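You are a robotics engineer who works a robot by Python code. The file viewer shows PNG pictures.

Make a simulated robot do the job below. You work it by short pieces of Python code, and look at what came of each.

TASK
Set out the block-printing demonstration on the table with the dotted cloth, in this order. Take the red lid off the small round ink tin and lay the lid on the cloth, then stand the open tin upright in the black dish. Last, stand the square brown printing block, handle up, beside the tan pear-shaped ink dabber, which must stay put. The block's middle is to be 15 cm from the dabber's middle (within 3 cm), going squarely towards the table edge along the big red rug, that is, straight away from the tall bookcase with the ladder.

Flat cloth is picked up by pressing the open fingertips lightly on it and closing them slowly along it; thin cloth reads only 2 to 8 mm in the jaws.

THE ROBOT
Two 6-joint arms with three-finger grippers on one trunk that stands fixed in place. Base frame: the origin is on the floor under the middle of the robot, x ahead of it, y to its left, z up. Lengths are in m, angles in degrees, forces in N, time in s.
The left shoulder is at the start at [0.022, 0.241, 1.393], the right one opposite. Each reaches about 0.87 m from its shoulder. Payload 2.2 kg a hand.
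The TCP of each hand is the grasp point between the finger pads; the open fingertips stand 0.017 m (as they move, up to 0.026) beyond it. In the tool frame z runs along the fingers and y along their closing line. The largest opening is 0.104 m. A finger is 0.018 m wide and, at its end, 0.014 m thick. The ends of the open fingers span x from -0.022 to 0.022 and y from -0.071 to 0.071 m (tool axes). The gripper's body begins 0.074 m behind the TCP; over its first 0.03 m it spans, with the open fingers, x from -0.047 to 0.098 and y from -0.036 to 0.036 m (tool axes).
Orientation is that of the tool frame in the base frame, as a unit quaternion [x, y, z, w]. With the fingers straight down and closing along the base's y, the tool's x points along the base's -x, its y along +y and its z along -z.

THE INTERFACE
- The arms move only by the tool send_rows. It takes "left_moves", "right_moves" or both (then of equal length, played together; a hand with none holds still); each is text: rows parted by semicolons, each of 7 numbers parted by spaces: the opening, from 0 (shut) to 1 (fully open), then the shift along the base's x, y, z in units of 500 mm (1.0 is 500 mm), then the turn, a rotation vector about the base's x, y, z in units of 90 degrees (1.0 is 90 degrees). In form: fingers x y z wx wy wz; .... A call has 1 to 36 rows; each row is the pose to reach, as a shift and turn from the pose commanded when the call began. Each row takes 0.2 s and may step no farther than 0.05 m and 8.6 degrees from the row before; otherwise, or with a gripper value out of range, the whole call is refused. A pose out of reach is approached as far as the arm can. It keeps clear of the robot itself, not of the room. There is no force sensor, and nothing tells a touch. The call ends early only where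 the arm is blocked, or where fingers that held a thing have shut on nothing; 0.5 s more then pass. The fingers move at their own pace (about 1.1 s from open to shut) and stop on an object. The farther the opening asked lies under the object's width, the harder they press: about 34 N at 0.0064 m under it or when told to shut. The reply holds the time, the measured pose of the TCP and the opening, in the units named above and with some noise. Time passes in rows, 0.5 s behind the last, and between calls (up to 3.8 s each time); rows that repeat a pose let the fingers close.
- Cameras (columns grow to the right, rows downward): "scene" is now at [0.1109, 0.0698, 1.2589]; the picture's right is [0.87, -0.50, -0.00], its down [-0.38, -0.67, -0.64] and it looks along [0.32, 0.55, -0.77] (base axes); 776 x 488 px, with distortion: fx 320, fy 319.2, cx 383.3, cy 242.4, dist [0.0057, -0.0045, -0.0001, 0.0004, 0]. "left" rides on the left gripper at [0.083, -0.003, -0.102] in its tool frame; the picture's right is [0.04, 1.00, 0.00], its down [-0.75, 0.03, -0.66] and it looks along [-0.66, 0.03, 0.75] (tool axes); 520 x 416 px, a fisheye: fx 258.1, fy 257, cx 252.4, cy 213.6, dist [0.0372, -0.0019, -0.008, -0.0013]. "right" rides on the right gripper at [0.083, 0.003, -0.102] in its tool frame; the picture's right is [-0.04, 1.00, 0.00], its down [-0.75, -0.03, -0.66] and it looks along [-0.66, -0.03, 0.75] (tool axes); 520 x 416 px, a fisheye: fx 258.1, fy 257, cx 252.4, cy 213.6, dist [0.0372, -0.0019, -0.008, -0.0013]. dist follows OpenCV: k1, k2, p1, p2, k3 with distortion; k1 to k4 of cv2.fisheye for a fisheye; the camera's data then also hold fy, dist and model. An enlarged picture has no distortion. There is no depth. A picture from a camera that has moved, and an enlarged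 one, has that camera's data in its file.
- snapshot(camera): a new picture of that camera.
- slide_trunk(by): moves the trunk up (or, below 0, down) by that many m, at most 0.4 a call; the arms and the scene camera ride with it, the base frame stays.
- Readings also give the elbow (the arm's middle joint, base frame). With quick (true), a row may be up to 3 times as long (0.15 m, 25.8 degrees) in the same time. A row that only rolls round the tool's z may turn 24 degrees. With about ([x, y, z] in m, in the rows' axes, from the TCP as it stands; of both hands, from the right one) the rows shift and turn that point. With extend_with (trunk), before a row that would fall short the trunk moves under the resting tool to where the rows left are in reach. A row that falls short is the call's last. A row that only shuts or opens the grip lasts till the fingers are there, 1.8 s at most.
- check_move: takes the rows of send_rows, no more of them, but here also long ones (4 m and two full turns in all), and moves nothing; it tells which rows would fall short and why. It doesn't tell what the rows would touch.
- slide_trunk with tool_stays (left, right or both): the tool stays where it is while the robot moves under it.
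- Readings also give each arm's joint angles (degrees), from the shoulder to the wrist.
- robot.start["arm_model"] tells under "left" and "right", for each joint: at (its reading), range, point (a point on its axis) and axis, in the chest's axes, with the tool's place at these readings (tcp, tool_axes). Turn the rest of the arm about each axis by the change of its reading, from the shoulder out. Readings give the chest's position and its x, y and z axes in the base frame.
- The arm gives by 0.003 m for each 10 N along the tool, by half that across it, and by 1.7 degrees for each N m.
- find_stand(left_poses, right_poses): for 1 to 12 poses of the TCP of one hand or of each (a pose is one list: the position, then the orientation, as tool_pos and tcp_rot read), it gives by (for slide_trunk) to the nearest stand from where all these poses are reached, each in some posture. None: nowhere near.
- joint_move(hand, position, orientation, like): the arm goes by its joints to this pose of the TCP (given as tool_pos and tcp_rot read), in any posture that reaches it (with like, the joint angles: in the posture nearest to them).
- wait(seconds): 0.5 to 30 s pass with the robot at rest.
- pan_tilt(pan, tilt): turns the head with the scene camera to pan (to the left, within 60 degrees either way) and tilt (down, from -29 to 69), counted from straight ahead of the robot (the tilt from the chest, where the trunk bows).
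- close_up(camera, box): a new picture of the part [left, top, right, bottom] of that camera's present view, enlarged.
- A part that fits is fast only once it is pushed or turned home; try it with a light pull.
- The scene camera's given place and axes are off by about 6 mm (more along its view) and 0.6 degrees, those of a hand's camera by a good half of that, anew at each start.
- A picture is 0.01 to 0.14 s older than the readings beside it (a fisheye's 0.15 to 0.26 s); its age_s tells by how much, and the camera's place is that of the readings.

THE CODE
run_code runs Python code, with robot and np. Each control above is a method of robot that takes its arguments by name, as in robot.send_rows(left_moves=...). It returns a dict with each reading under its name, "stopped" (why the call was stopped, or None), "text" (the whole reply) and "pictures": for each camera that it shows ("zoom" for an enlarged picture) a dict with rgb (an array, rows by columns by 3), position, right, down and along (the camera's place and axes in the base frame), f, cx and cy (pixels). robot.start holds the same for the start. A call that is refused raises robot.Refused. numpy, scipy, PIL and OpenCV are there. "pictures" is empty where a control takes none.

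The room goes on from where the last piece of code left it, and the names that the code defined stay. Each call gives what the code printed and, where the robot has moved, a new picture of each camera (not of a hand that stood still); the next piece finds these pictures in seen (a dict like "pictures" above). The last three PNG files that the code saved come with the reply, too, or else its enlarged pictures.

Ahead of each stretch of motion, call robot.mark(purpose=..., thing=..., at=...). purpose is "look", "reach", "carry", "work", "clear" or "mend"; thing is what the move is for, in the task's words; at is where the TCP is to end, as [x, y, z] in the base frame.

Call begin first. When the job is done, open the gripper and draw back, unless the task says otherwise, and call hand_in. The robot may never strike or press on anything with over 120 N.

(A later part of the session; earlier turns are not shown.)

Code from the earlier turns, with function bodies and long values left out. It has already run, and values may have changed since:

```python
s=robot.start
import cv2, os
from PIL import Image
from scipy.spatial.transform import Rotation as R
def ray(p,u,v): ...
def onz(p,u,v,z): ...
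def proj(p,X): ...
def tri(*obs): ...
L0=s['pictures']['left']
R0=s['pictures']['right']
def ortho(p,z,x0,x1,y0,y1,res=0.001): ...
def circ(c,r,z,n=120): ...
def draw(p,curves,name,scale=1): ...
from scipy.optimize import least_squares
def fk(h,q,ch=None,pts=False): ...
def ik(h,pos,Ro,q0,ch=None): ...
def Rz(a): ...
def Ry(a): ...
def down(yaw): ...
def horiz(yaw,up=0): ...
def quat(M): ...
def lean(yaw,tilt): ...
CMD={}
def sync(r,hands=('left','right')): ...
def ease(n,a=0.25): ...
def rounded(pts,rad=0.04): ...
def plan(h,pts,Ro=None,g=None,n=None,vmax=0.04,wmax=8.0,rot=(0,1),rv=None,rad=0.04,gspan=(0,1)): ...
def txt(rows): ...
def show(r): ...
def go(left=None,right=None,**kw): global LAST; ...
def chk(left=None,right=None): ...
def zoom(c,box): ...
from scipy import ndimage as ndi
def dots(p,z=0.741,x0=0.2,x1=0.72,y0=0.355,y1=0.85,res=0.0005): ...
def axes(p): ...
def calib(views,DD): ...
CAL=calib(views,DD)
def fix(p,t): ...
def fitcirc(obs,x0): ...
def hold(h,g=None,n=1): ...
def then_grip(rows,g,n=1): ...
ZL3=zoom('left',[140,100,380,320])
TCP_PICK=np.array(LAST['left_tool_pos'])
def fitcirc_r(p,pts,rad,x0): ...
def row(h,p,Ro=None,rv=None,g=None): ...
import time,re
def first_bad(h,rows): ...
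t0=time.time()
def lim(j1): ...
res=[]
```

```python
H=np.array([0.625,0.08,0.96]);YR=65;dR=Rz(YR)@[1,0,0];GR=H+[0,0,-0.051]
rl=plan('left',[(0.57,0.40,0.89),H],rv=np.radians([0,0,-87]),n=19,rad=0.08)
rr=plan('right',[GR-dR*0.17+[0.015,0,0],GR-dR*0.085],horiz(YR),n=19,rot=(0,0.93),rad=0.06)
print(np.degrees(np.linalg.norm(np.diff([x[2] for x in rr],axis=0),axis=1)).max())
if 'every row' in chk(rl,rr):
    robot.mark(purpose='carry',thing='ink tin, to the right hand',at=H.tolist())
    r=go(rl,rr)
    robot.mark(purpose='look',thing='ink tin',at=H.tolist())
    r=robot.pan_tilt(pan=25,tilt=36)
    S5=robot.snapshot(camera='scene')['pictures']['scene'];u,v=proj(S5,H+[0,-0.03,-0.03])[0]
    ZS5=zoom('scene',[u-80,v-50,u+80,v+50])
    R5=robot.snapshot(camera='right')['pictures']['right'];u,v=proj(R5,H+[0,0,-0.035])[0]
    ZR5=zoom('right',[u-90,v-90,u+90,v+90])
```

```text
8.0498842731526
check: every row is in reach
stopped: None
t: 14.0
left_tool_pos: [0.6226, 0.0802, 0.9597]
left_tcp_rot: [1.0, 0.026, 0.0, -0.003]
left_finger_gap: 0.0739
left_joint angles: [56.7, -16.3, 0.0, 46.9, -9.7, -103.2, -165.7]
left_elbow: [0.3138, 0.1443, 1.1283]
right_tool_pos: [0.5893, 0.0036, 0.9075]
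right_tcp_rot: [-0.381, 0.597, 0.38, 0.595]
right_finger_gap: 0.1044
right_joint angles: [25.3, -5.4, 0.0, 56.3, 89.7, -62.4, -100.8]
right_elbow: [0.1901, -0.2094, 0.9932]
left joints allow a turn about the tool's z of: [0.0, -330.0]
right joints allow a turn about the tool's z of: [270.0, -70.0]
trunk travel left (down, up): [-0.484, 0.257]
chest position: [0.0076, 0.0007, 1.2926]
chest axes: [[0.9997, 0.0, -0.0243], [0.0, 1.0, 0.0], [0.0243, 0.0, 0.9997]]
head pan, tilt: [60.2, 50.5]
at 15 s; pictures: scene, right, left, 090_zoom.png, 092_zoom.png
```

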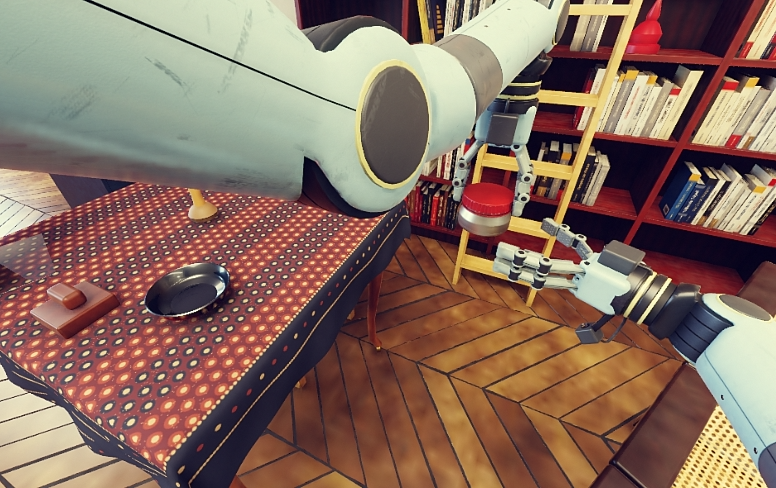

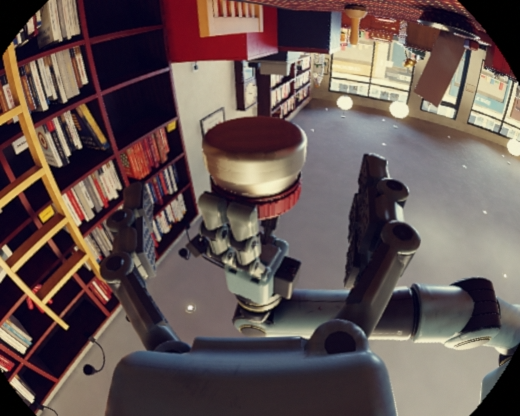

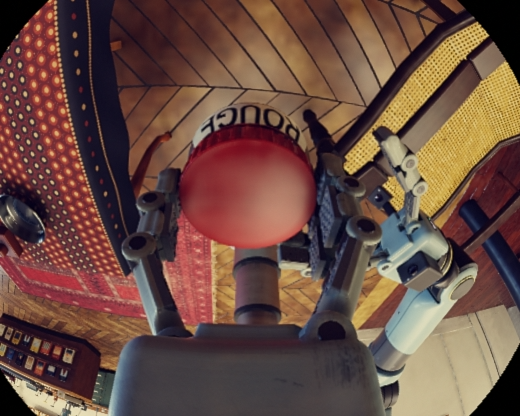

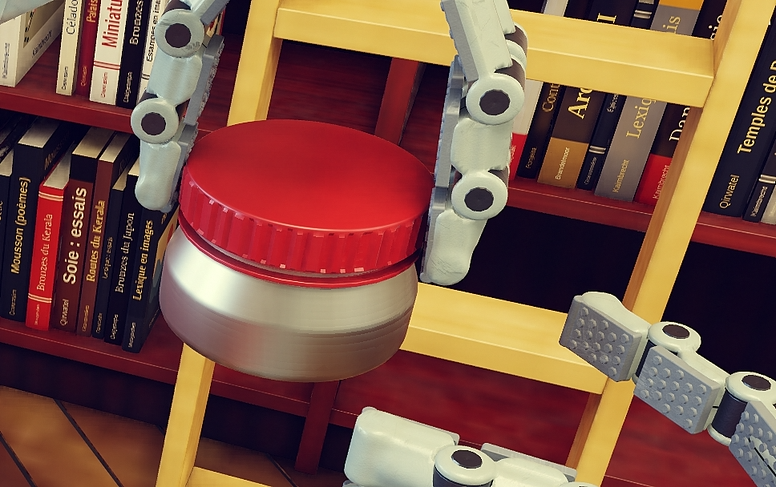

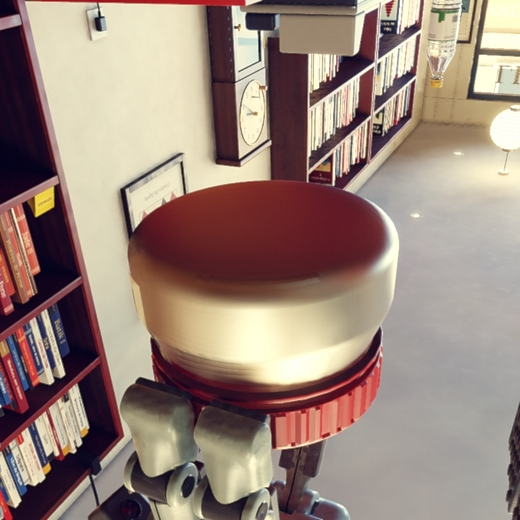

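```python
show(r)
T=np.array(r['left_tool_pos']);TL=R.from_quat(r['left_tcp_rot']).as_matrix()
c=T+TL@np.array([-0.003,0,0]);print(c)
zb=T[2]-0.063
cv=[circ(c,0.0372,T[2]-0.008),circ(c,0.0375,T[2]-0.023),circ(c,0.04,zb+0.024),circ(c,0.04,zb+0.004),circ(c,0.035,zb)]
draw(ZR5,cv,'a.png',2);draw(fix(ZS5,'S'),cv,'b.png',1.5)
```

```text
stopped: None
t: 15.4
left_tool_pos: [0.6224, 0.0807, 0.96]
left_tcp_rot: [1.0, 0.026, 0.0, -0.003]
left_finger_gap: 0.0739
left_joint angles: [56.6, -16.3, 0.0, 47.2, -9.7, -103.3, -165.8]
left_elbow: [0.3146, 0.1443, 1.1273]
right_tool_pos: [0.5894, 0.0037, 0.9075]
right_tcp_rot: [-0.382, 0.598, 0.379, 0.594]
right_finger_gap: 0.1044
right_joint angles: [25.3, -5.4, 0.0, 56.3, 89.8, -62.4, -100.9]
right_elbow: [0.1926, -0.2085, 0.9924]
trunk travel left (down, up): [-0.484, 0.257]
chest position: [0.0077, 0.0007, 1.2926]
chest axes: [[0.9997, 0.0, -0.0244], [0.0, 1.0, 0.0], [0.0244, 0.0, 0.9997]]
head pan, tilt: [25.0, 36.1]
[0.6194 0.0805 0.96  ]
at 15 s; pictures: a.png, b.png
```

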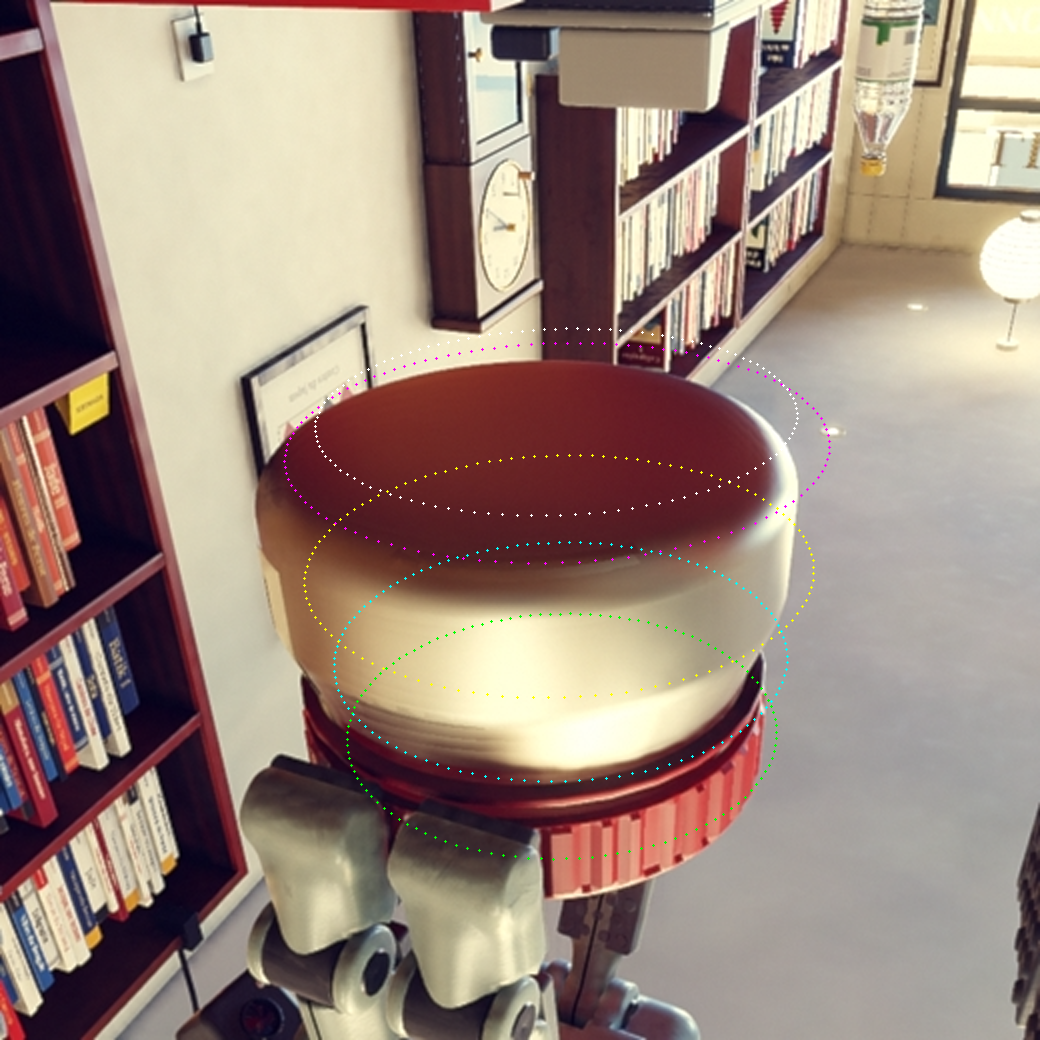

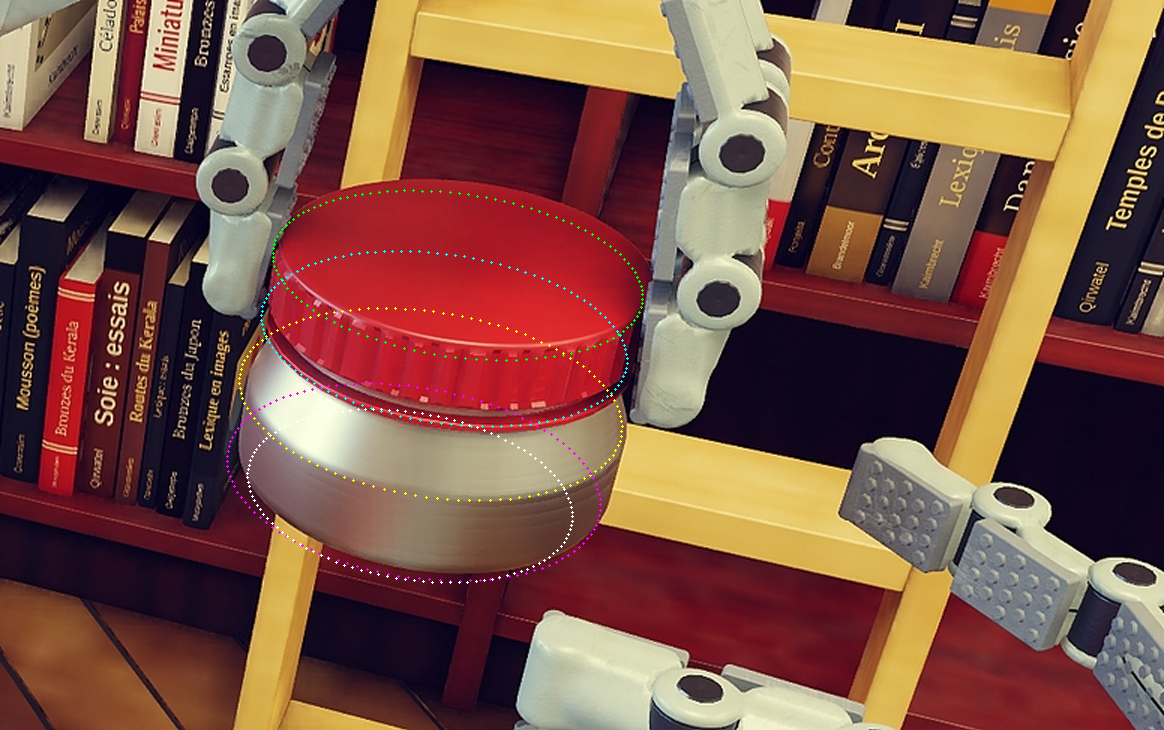

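```python
def hub(im,u,v,rad=14):
    k=4;w=cv2.resize(im[v-rad:v+rad+1,u-rad:u+rad+1,1].astype(np.float32),None,fx=k,fy=k,interpolation=cv2.INTER_CUBIC)
    c0=int((rad+.5)*k);lo=w[c0-4:c0+4,c0-4:c0+4].mean()
    lab,_=ndi.label(w<lo+28);m=lab==lab[c0,c0];i,j=ndi.center_of_mass(m)
    return ((j+.5)/k-.5+u-rad,(i+.5)/k-.5+v-rad,m.sum()/k/k)
hl=[hub(L0['rgb'],u,v,20) for u,v in [(119,207),(115,251),(383,193),(389,236),(332,331)]]
hr=[hub(R0['rgb'],u,v,20) for u,v in [(119,216),(114,263),(394,185),(403,232),(340,342)]]
print(np.array(hl),np.array(hr))
def totool(p,pos,q):
    M=R.from_quat(q).as_matrix();o=dict(p);o['position']=M.T@(p['position']-pos)
    for k in('right','down','along'):o[k]=M.T@p[k]
    return o
Lt=totool(L0,s['left_tool_pos'],s['left_tcp_rot']);Rt=totool(R0,s['right_tool_pos'],s['right_tcp_rot'])
print(Lt['position'],Rt['position'],fix(Lt,'L')['position'])
def adj(p,c):
    A=axes(p);q=dict(p);q['position']=p['position']+A@c[:3];B=R.from_rotvec(A@c[3:]).as_matrix()@A;q['right'],q['down'],q['along']=B.T;return q
def f(x):
    xt,y1,z1,y2,z2,y3,z3=x[12:]
    P=np.array([[xt,-y1,z1],[xt,-y2,z2],[xt+.013,y1,z1],[xt+.013,y2,z2],[xt+.013,y3,z3]])
    return np.r_[((proj(adj(Lt,x[:6]),P)-np.array(hl)[:,:2])/.4).ravel(),((proj(adj(Rt,x[6:12]),P)-np.array(hr)[:,:2])/.4).ravel(),(x[:6]-CAL[:6])/[.001,.0015,.0015,.001,.0025,.0025],x[6:9]/.003,x[9:12]/.005,(xt-.010)/.002]
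rs=least_squares(f,np.r_[np.zeros(12),.01,.062,-.01,.062,-.035,.02,-.08],x_scale=.003);print(rs.x,rs.cost)
CALR=rs.x[6:12];CALL=rs.x[:6]
print(adj(Lt,CALL)['position'],adj(Rt,CALR)['position'])
p=adj(ZL3,CALL);x,_=fitcirc_r(p,[(101,222),(366,220),(235,122),(235,335)],0.0372,[.55,.46,.79]);LIDT=R.from_quat([0.709,0.705,-0.003,-0.002]).as_matrix().T@(x-TCP_PICK);print('lid in tool',LIDT)
draw(adj(ZR5,CALR),cv,'a.png',2)
```

```text
[[118.5652 205.7682  84.6875]
 [114.8336 251.3823 159.25  ]
 [382.6632 192.2135  74.875 ]
 [388.9799 235.8652 156.0625]
 [330.8881 331.0328 404.375 ]] [[118.3228 215.4745  81.6875]
 [113.764  262.8324 163.    ]
 [393.7275 184.5406  86.875 ]
 [402.5901 231.7696 186.5625]
 [339.5106 342.9344 521.75  ]]
[ 0.0838 -0.0032 -0.1029] [ 0.0828  0.0031 -0.1017] [ 0.0851  0.0003 -0.1018]
[ 0.002  -0.0011 -0.0008  0.0008  0.0036  0.0022  0.0007 -0.002   0.0038
  0.0018  0.0006 -0.0008  0.0105  0.0619 -0.0141  0.0526 -0.0423  0.0217
 -0.0773] 3.826791159186003
[ 0.0852 -0.0013 -0.1028] [ 0.0818  0.0038 -0.0976]
lid in tool [-0.0032 -0.0007  0.008 ]
at 15 s; pictures: a.png
```

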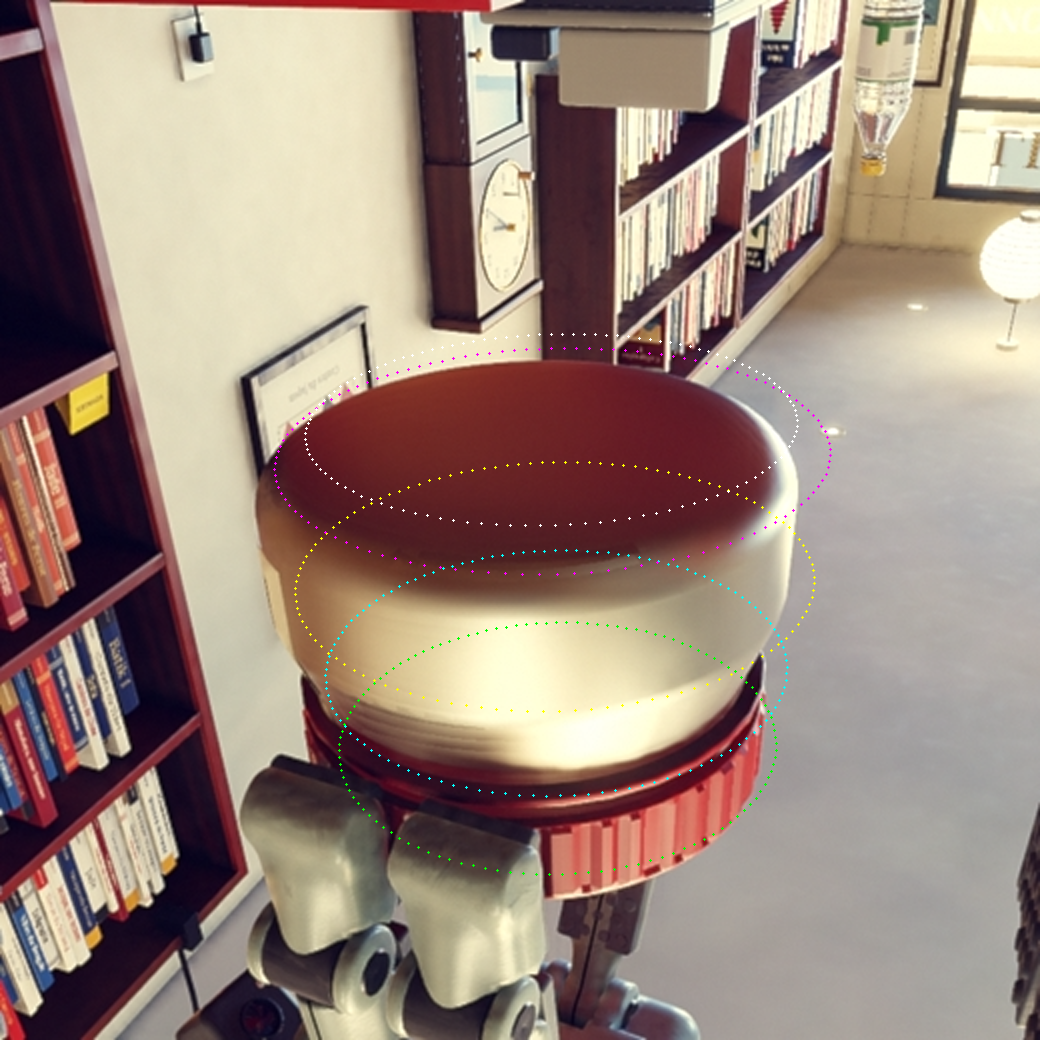

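```python
GR=np.array([0.623,0.079,0.9125])-0.007*dR
robot.mark(purpose='reach',thing='ink tin body',at=GR.tolist())
r=go(right=plan('right',[GR],vmax=0.02))
def looks(c=None):
    global ZSx,ZRx
    c=np.array([0.623,0.079,0.925]) if c is None else c
    S=robot.snapshot(camera='scene')['pictures']['scene'];u,v=proj(S,c)[0]
    ZSx=zoom('scene',[u-64,v-40,u+64,v+40])
    Rr=robot.snapshot(camera='right')['pictures']['right'];u,v=proj(Rr,c)[0]
    ZRx=zoom('right',[u-140,v-140,u+140,v+140])
looks()
```

```text
stopped: None
t: 17.1
left_tool_pos: [0.6223, 0.0806, 0.96]
left_tcp_rot: [1.0, 0.026, 0.0, -0.003]
left_finger_gap: 0.0739
left_joint angles: [56.6, -16.3, 0.0, 47.2, -9.7, -103.3, -165.8]
left_elbow: [0.3146, 0.1443, 1.1273]
right_tool_pos: [0.6212, 0.0725, 0.9111]
right_tcp_rot: [-0.381, 0.597, 0.38, 0.595]
right_finger_gap: 0.1044
right_joint angles: [35.2, -11.5, 0.0, 39.2, 90.5, -57.3, -109.2]
right_elbow: [0.2355, -0.1712, 1.0275]
right joints allow a turn about the tool's z of: [280.0, -60.0]
trunk travel left (down, up): [-0.484, 0.257]
chest position: [0.0077, 0.0007, 1.2926]
chest axes: [[0.9997, 0.0, -0.0244], [0.0, 1.0, 0.0], [0.0244, 0.0, 0.9997]]
head pan, tilt: [25.0, 36.1]
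at 17 s; pictures: scene, right, 096_zoom.png, 098_zoom.png
```

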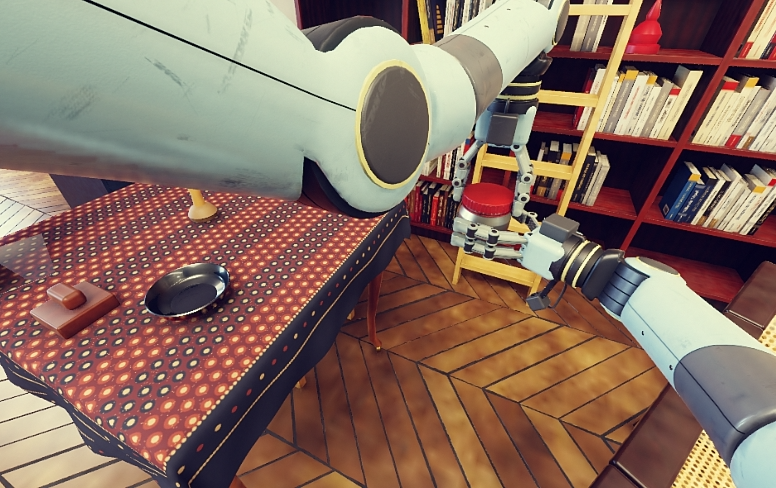

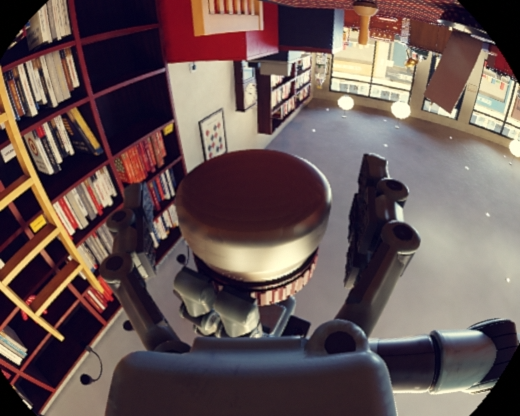

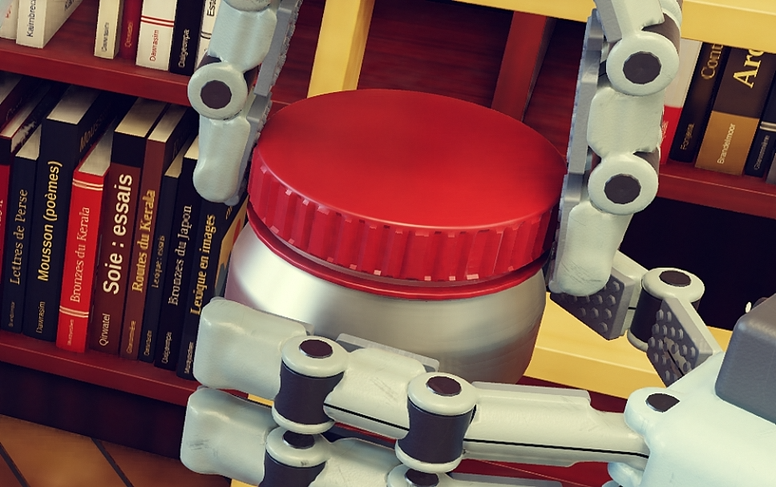

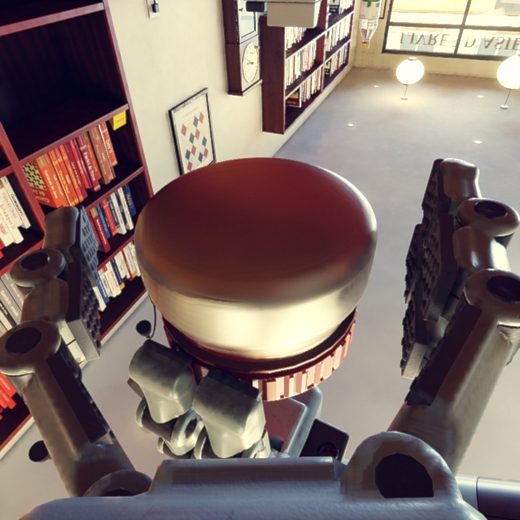

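```python
A=adj(ZR5,CALR);B=adj(ZRx,CALR)
for a,b in [((136,378),(148,341)),((188,394),(192,358)),((212,402),(214,367)),((270,414),(262,387))]:
    print(tri((A,*a),(B,*b)))
c=np.array([0.623,0.079]);zb=0.8995
cv=[circ(c,0.0372,zb+0.055),circ(c,0.0375,zb+0.04),circ(c,0.04,zb+0.024),circ(c,0.04,zb+0.005),circ(c,0.035,zb)]
draw(B,cv,'a.png',2)
ZLx=zoom('left',[100,60,420,380]);Image.fromarray(ZLx['rgb']).resize((1040,1040),Image.BICUBIC).save('b.png')
```

```text
(array([0.6507, 0.0438, 0.9412]), [0.00038992827471533484, 0.00038992827471559256])
(array([0.6333, 0.0451, 0.9433]), [0.0002372956160121169, 0.00023729561601192932])
(array([0.625 , 0.0453, 0.9441]), [0.0004199072534604002, 0.00041990725346045])
(array([0.6058, 0.044 , 0.9418]), [0.00015023287941208312, 0.00015023287941223193])
at 17 s; pictures: a.png, b.png
```

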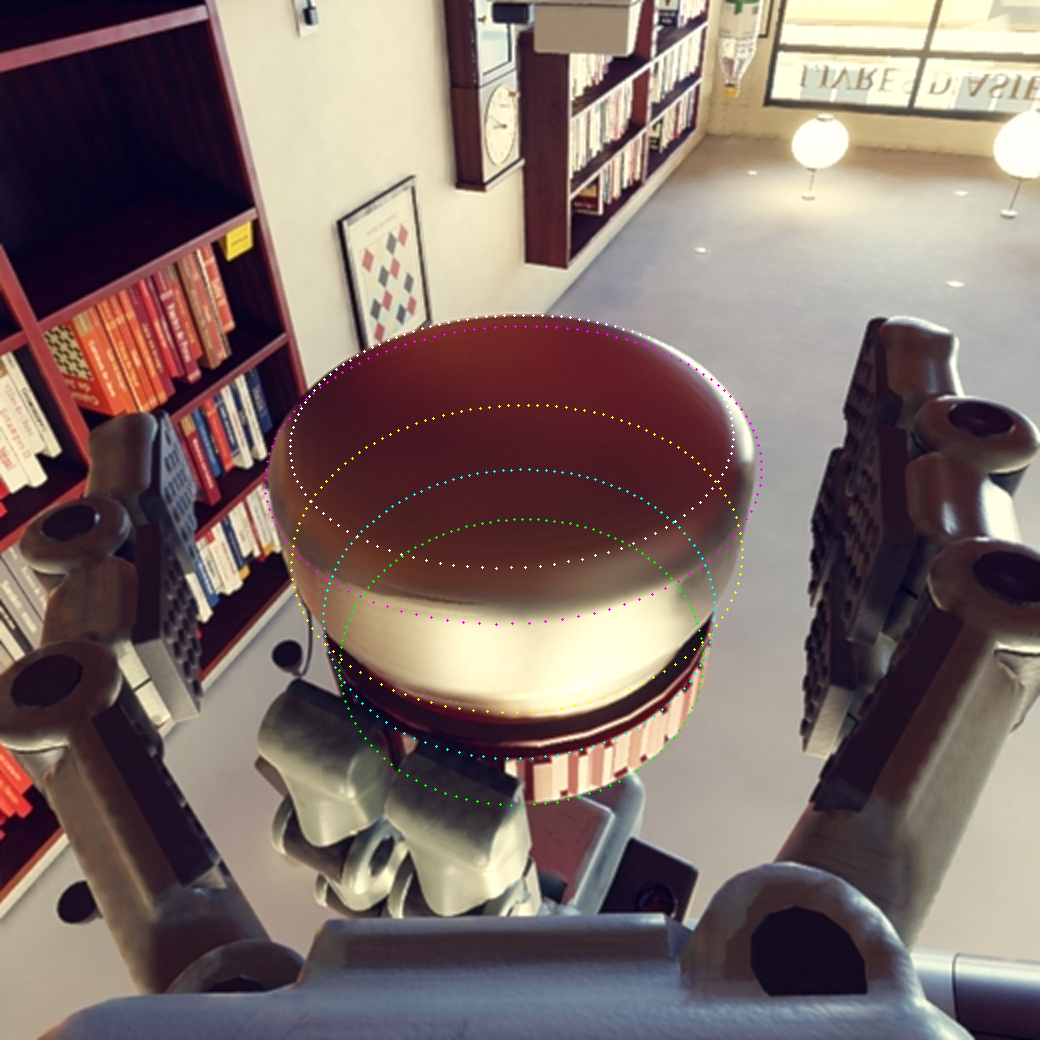

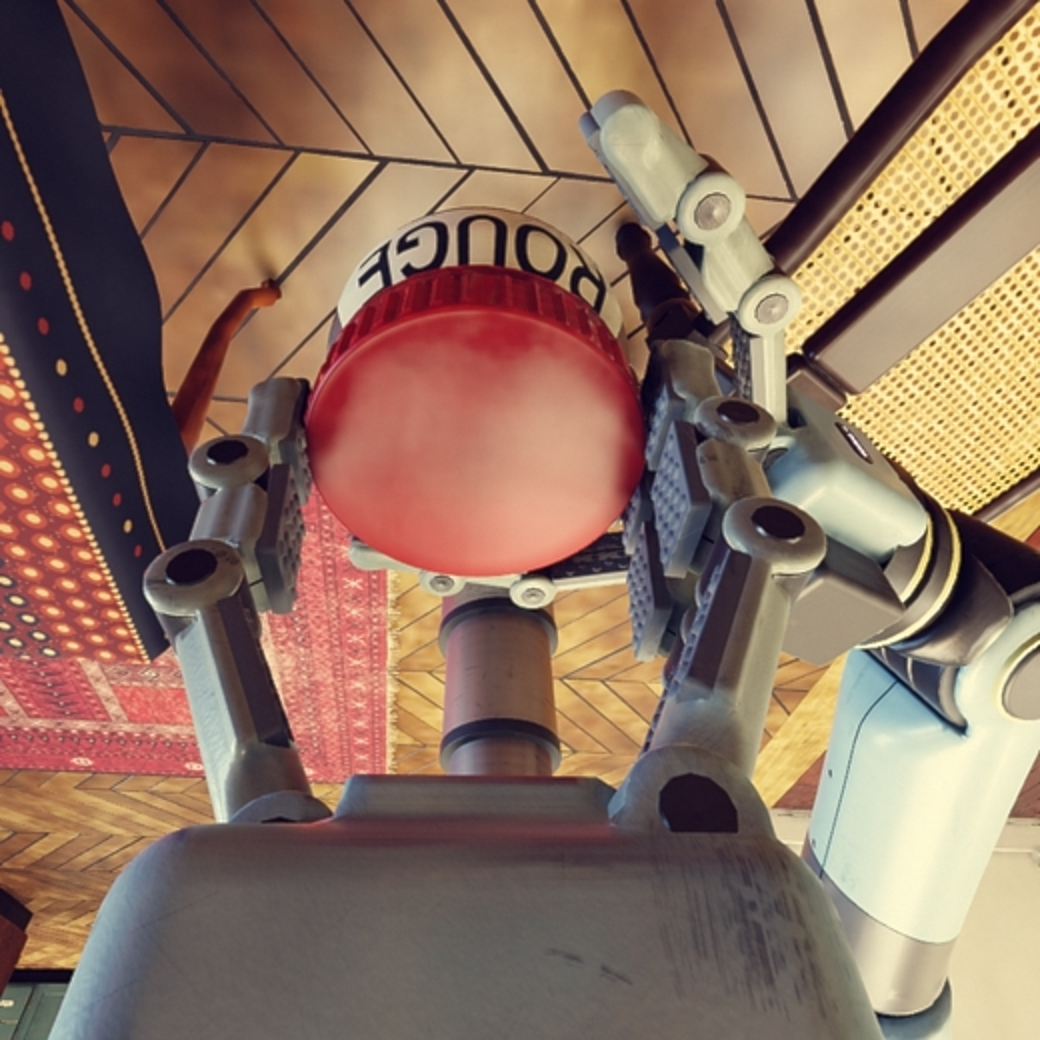

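```python
r=go(right=hold('right',0.64))
if 0.074<r['right_finger_gap']<0.084:
    robot.mark(purpose='work',thing='red lid',at=(H+[0,0,0.003]).tolist())
    OFF=np.array([-0.003,-0.0005,0])
    def unscrew(angs,rise):
        o=CMD['left'][1]@OFF
        return [(CMD['left'][2],o-Rz(a)@o+np.array([0,0,rise*a/angs[-1]]),np.radians([0,0,a])) for a in angs]
    r=go(unscrew(ease(9,0.2)*56,0.0005))
looks()
```

```text
stopped: None
t: 17.8
left_tool_pos: [0.6226, 0.0806, 0.9601]
left_tcp_rot: [1.0, 0.027, 0.001, -0.002]
left_finger_gap: 0.0739
left_joint angles: [56.6, -16.3, 0.0, 47.2, -9.7, -103.3, -165.7]
left_elbow: [0.3146, 0.1443, 1.1273]
right_tool_pos: [0.6208, 0.0724, 0.9114]
right_tcp_rot: [-0.381, 0.598, 0.379, 0.595]
right_finger_gap: 0.0785
right_joint angles: [35.1, -11.5, 0.0, 39.6, 90.3, -57.3, -108.9]
right_elbow: [0.2362, -0.1729, 1.0281]
right joints allow a turn about the tool's z of: [280.0, -60.0]
trunk travel left (down, up): [-0.484, 0.257]
chest position: [0.0077, 0.0007, 1.2926]
chest axes: [[0.9997, 0.0, -0.0244], [0.0, 1.0, 0.0], [0.0244, 0.0, 0.9997]]
head pan, tilt: [25.0, 36.1]
stopped: None
t: 20.0
left_tool_pos: [0.6235, 0.0834, 0.9637]
left_tcp_rot: [0.87, 0.493, 0.003, -0.002]
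left_finger_gap: 0.0739
left_joint angles: [56.5, -16.0, 0.0, 47.8, -9.7, -103.8, -109.9]
left_elbow: [0.3114, 0.1446, 1.1316]
right_tool_pos: [0.6191, 0.0709, 0.9121]
right_tcp_rot: [-0.38, 0.596, 0.38, 0.596]
right_finger_gap: 0.0765
right_joint angles: [35.0, -11.4, 0.0, 39.5, 90.6, -57.5, -109.3]
right_elbow: [0.2362, -0.1729, 1.0281]
left joints allow a turn about the tool's z of: [60.0, -280.0]
trunk travel left (down, up): [-0.484, 0.257]
chest position: [0.0077, 0.0007, 1.2926]
chest axes: [[0.9997, 0.0, -0.0244], [0.0, 1.0, 0.0], [0.0244, 0.0, 0.9997]]
head pan, tilt: [25.0, 36.1]
at 20 s; pictures: scene, right, left, 104_zoom.png, 106_zoom.png
```

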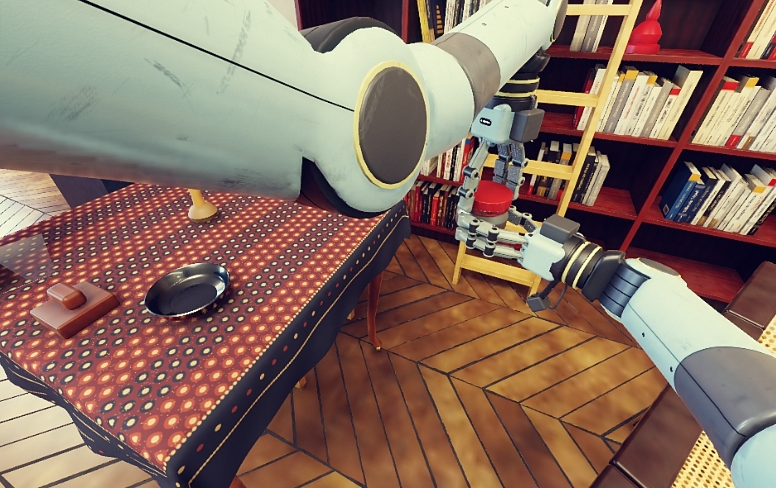

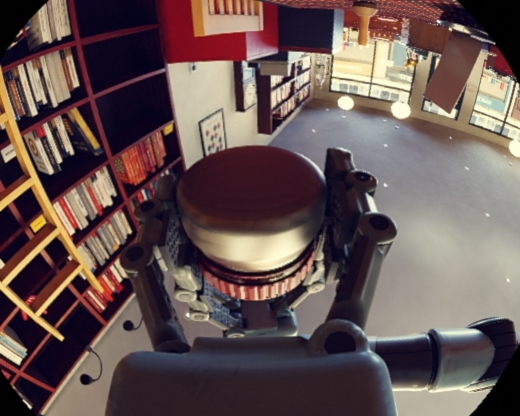

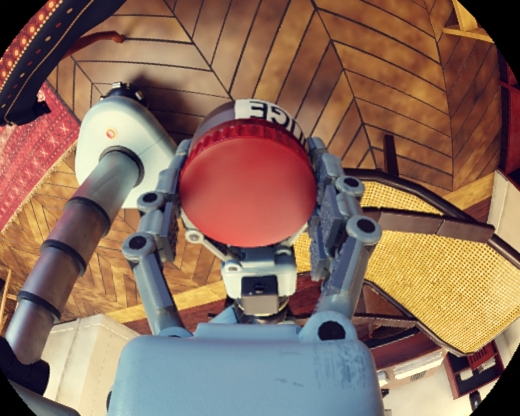

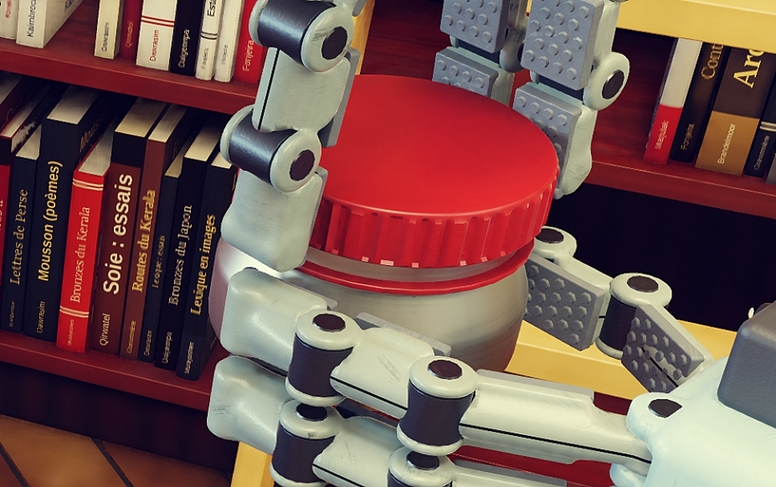

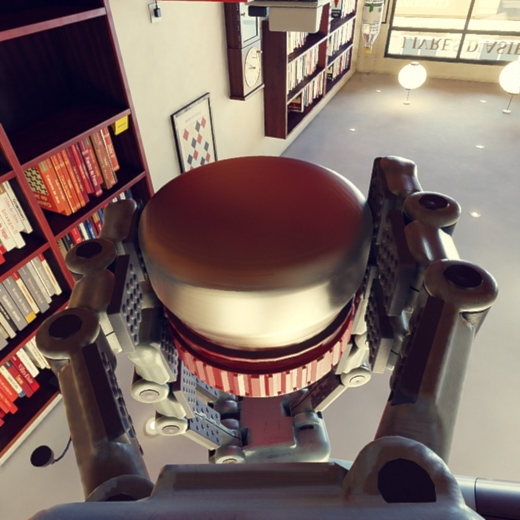

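```python
ZSa=ZSx;ZRa=ZRx
r=go(unscrew(ease(12,0.12)*84,0.003))
print(CMD['left'][0])
looks()
```

```text
stopped: None
t: 22.8
left_tool_pos: [0.6203, 0.0835, 0.9656]
left_tcp_rot: [0.316, 0.949, 0.0, -0.001]
left_finger_gap: 0.0739
left_joint angles: [56.1, -16.1, 0.0, 49.2, -9.5, -105.0, -26.2]
left_elbow: [0.3143, 0.1447, 1.1256]
right_tool_pos: [0.6174, 0.0716, 0.9105]
right_tcp_rot: [-0.385, 0.594, 0.382, 0.595]
right_finger_gap: 0.0765
right_joint angles: [35.0, -11.4, 0.0, 39.4, 90.6, -57.9, -109.6]
right_elbow: [0.2362, -0.1729, 1.0281]
left joints allow a turn about the tool's z of: [140.0, -190.0]
trunk travel left (down, up): [-0.484, 0.257]
chest position: [0.0076, 0.0007, 1.2926]
chest axes: [[0.9997, 0.0, -0.0244], [0.0, 1.0, 0.0], [0.0244, 0.0, 0.9997]]
head pan, tilt: [25.0, 36.1]
[0.6199 0.0825 0.9635]
at 23 s; pictures: scene, right, left, 110_zoom.png, 112_zoom.png
```

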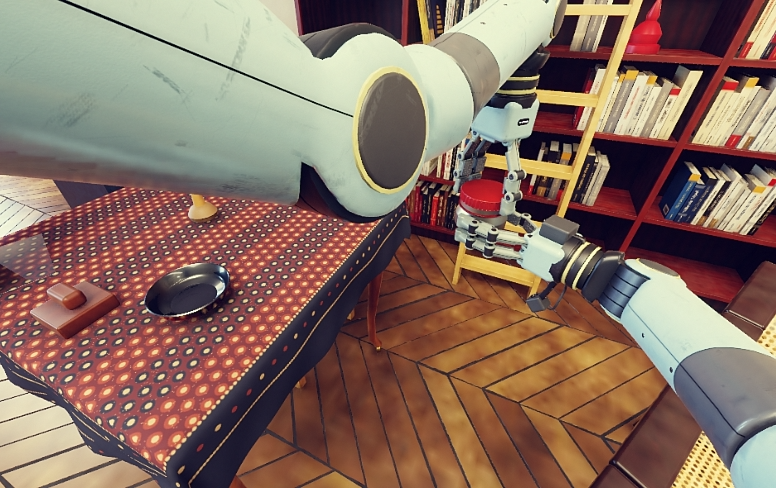

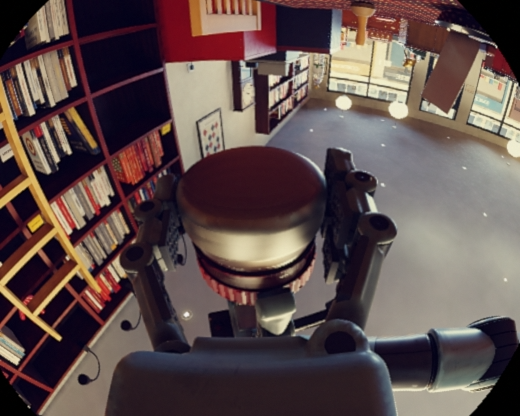

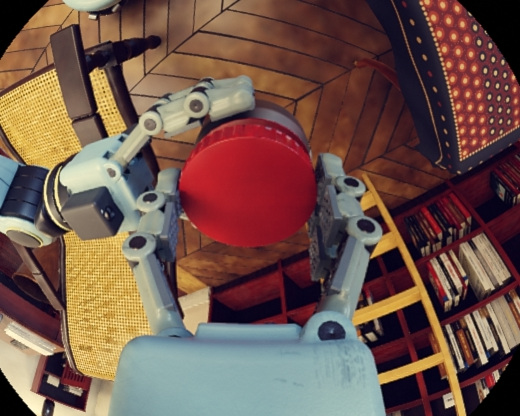

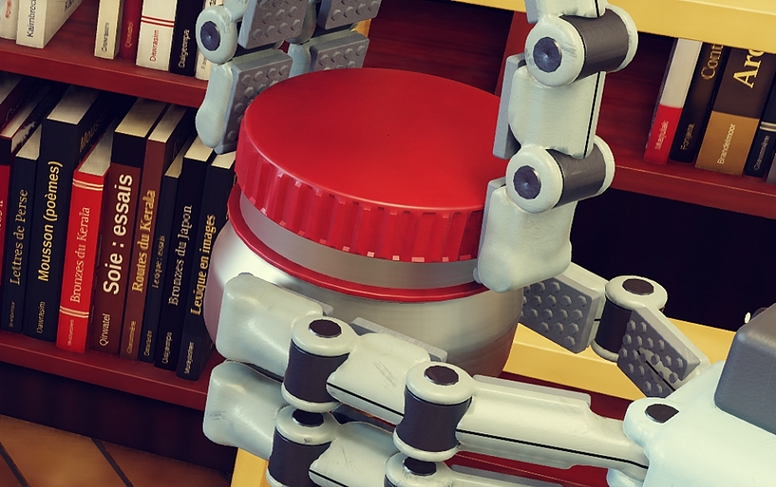

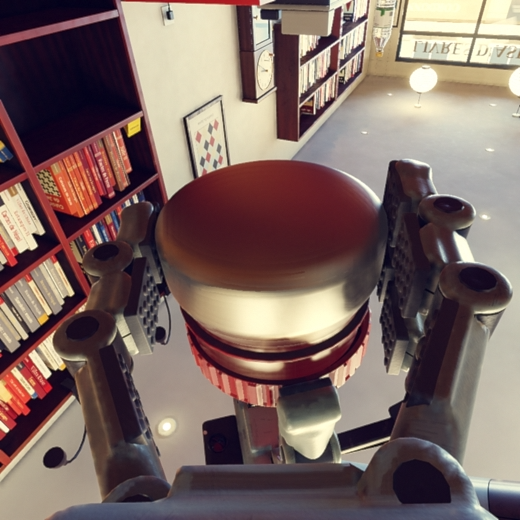

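```python
o=np.array([-0.002,0.001,0]);p0=CMD['left'][0].copy()
e=ease(21,0.08);rows=[]
def curve(a): return H+o-Rz(a)@o
d0=p0-curve(140);d0[2]=0
for t in e:
    a=140+160*t;p=curve(a)+d0*max(0,1-3*t);p[2]=p0[2]+0.0075*t+0.002*min(1,3*t)
    rows.append((CMD['left'][2],p-p0,np.radians([0,0,160*t])))
r=go(rows);print(CMD['left'][0])
looks(np.array([0.623,0.079,0.935]))
```

```text
stopped: None
t: 27.3
left_tool_pos: [0.6218, 0.0795, 0.9749]
left_tcp_rot: [0.879, -0.477, 0.002, 0.0]
left_finger_gap: 0.0739
left_joint angles: [56.7, -16.4, 0.0, 49.5, -9.6, -105.6, 134.1]
left_elbow: [0.3142, 0.1429, 1.1289]
right_tool_pos: [0.6201, 0.0718, 0.9103]
right_tcp_rot: [-0.38, 0.598, 0.379, 0.595]
right_finger_gap: 0.0765
right_joint angles: [35.1, -11.5, 0.0, 39.4, 90.4, -57.3, -109.1]
right_elbow: [0.2362, -0.1729, 1.0281]
left joints allow a turn about the tool's z of: [300.0, -30.0]
trunk travel left (down, up): [-0.484, 0.257]
chest position: [0.0077, 0.0007, 1.2927]
chest axes: [[0.9997, 0.0, -0.0244], [0.0, 1.0, 0.0], [0.0244, 0.0, 0.9997]]
head pan, tilt: [25.0, 36.1]
[0.6231 0.0788 0.973 ]
at 27 s; pictures: scene, right, left, 116_zoom.png, 118_zoom.png
```

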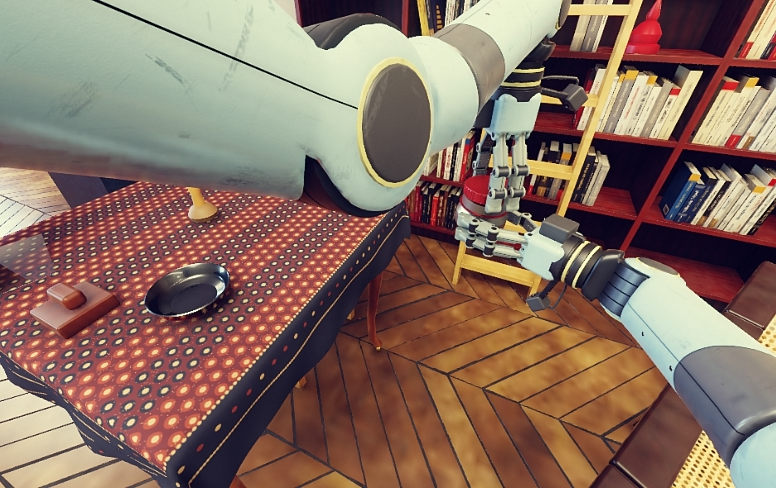

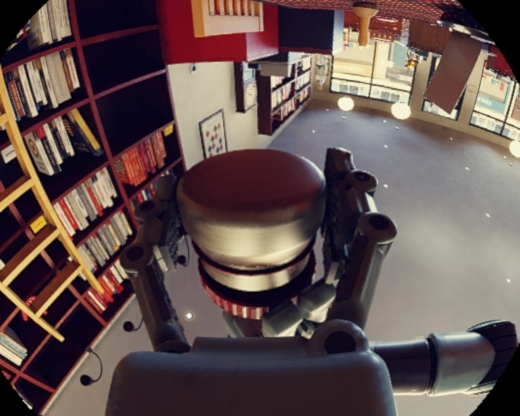

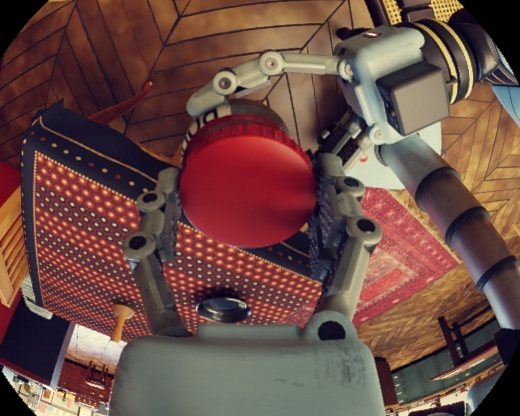

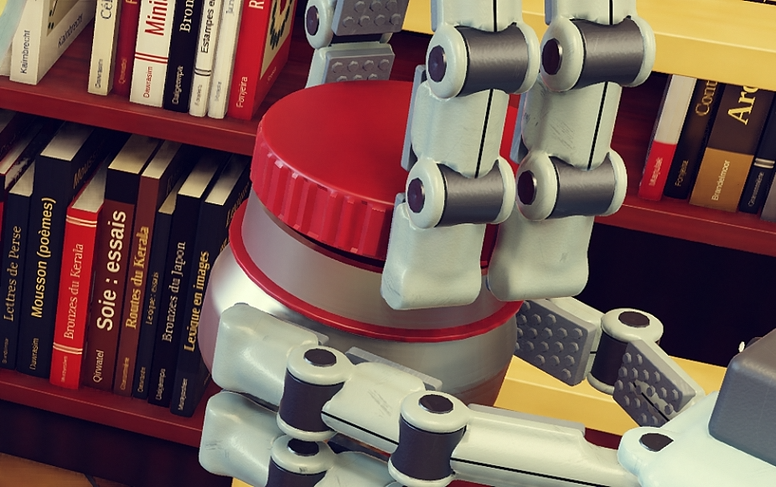

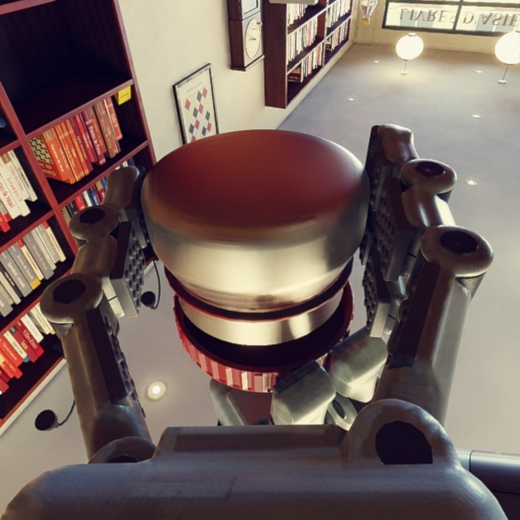

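```python
robot.mark(purpose='carry',thing='red lid',at=[0.55,0.44,0.76])
r=go(plan('left',[CMD['left'][0]+[0,0,0.014]],n=3))
looks(np.array([0.623,0.079,0.935]))
```

```text
stopped: None
t: 28.4
left_tool_pos: [0.6217, 0.0782, 0.9886]
left_tcp_rot: [0.879, -0.478, 0.002, -0.001]
left_finger_gap: 0.0739
left_joint angles: [57.5, -16.6, 0.0, 50.6, -9.6, -107.4, 133.9]
left_elbow: [0.3149, 0.1429, 1.134]
right_tool_pos: [0.6201, 0.0718, 0.9102]
right_tcp_rot: [-0.382, 0.598, 0.379, 0.594]
right_finger_gap: 0.0765
right_joint angles: [35.1, -11.5, 0.0, 39.4, 90.4, -57.3, -109.1]
right_elbow: [0.2362, -0.1729, 1.0281]
left joints allow a turn about the tool's z of: [300.0, -30.0]
trunk travel left (down, up): [-0.484, 0.257]
chest position: [0.0077, 0.0008, 1.2926]
chest axes: [[0.9997, 0.0, -0.0244], [0.0, 1.0, -0.0001], [0.0244, 0.0001, 0.9997]]
head pan, tilt: [25.0, 36.1]
at 28 s; pictures: scene, left, 122_zoom.png, 124_zoom.png
```

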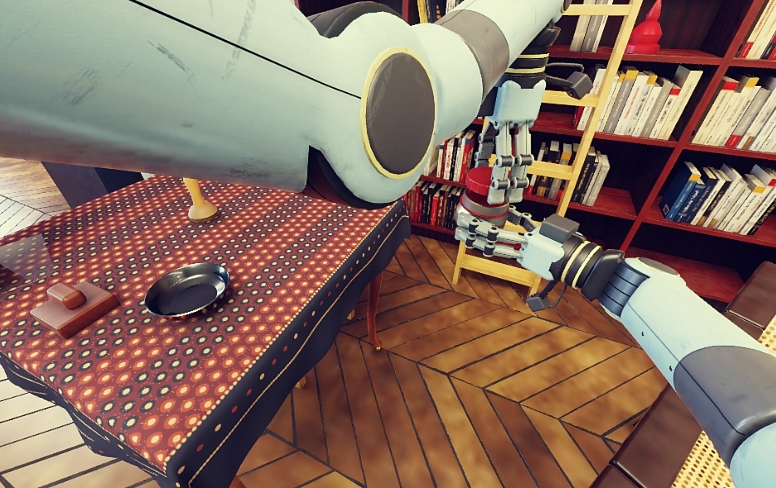

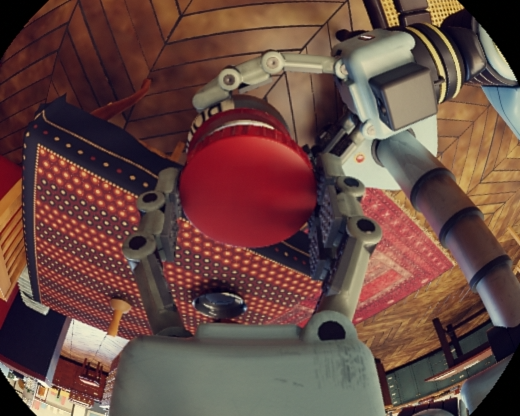

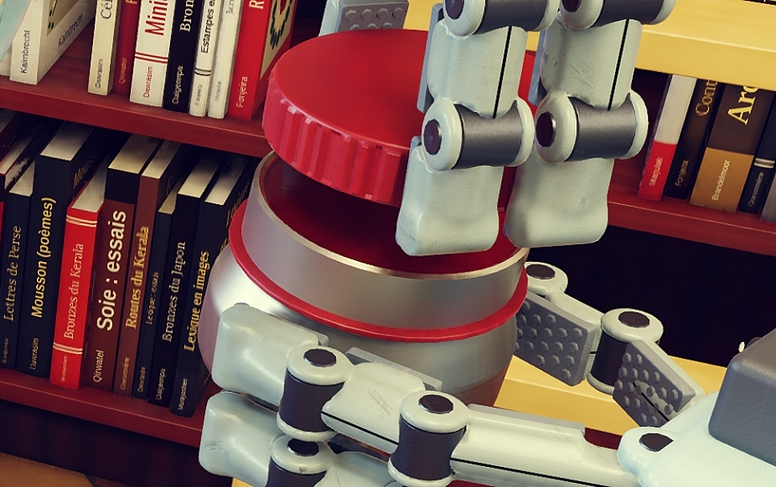

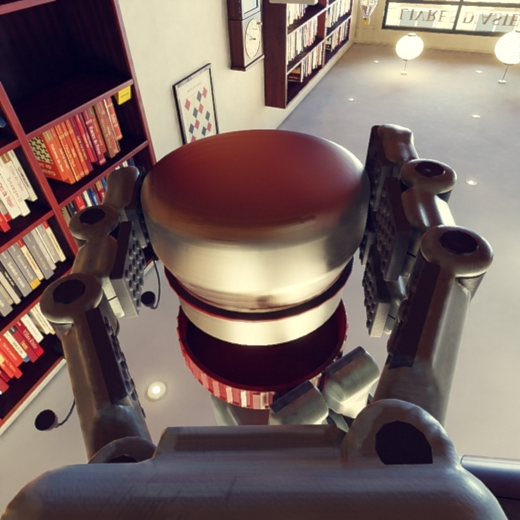

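```python
robot.mark(purpose='carry',thing='red lid',at=[0.545,0.44,0.758])
rows=plan('left',[(0.63,0.18,0.985),(0.548,0.435,0.85),(0.545,0.44,0.775)],down(90),rad=0.05)
print(len(rows))
if 'every row' in chk(rows):
    r=go(rows)
    looks(np.array([0.623,0.079,0.935]))
    S=robot.snapshot(camera='scene')['pictures']['scene'];u,v=proj(S,[0.545,0.44,0.76])[0]
    ZS7=zoom('scene',[u-64,v-40,u+64,v+40])
```

```text
16
check: every row is in reach
stopped: None
t: 31.9
left_tool_pos: [0.5422, 0.4413, 0.7765]
left_tcp_rot: [-0.707, 0.707, -0.003, -0.002]
left_finger_gap: 0.0739
left_joint angles: [37.3, 20.1, 0.0, 46.5, 16.6, -84.3, 76.2]
left_elbow: [0.241, 0.3623, 1.0493]
right_tool_pos: [0.62, 0.0721, 0.9102]
right_tcp_rot: [-0.381, 0.598, 0.379, 0.594]
right_finger_gap: 0.0765
right_joint angles: [35.1, -11.5, 0.0, 39.4, 90.4, -57.3, -109.1]
right_elbow: [0.2362, -0.1729, 1.0281]
left joints allow a turn about the tool's z of: [240.0, -90.0]
trunk travel left (down, up): [-0.484, 0.257]
chest position: [0.0077, 0.001, 1.2926]
chest axes: [[0.9997, 0.0, -0.0244], [0.0, 1.0, -0.0002], [0.0244, 0.0002, 0.9997]]
head pan, tilt: [25.0, 36.1]
at 32 s; pictures: scene, left, 129_zoom.png, 131_zoom.png, 133_zoom.png
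```

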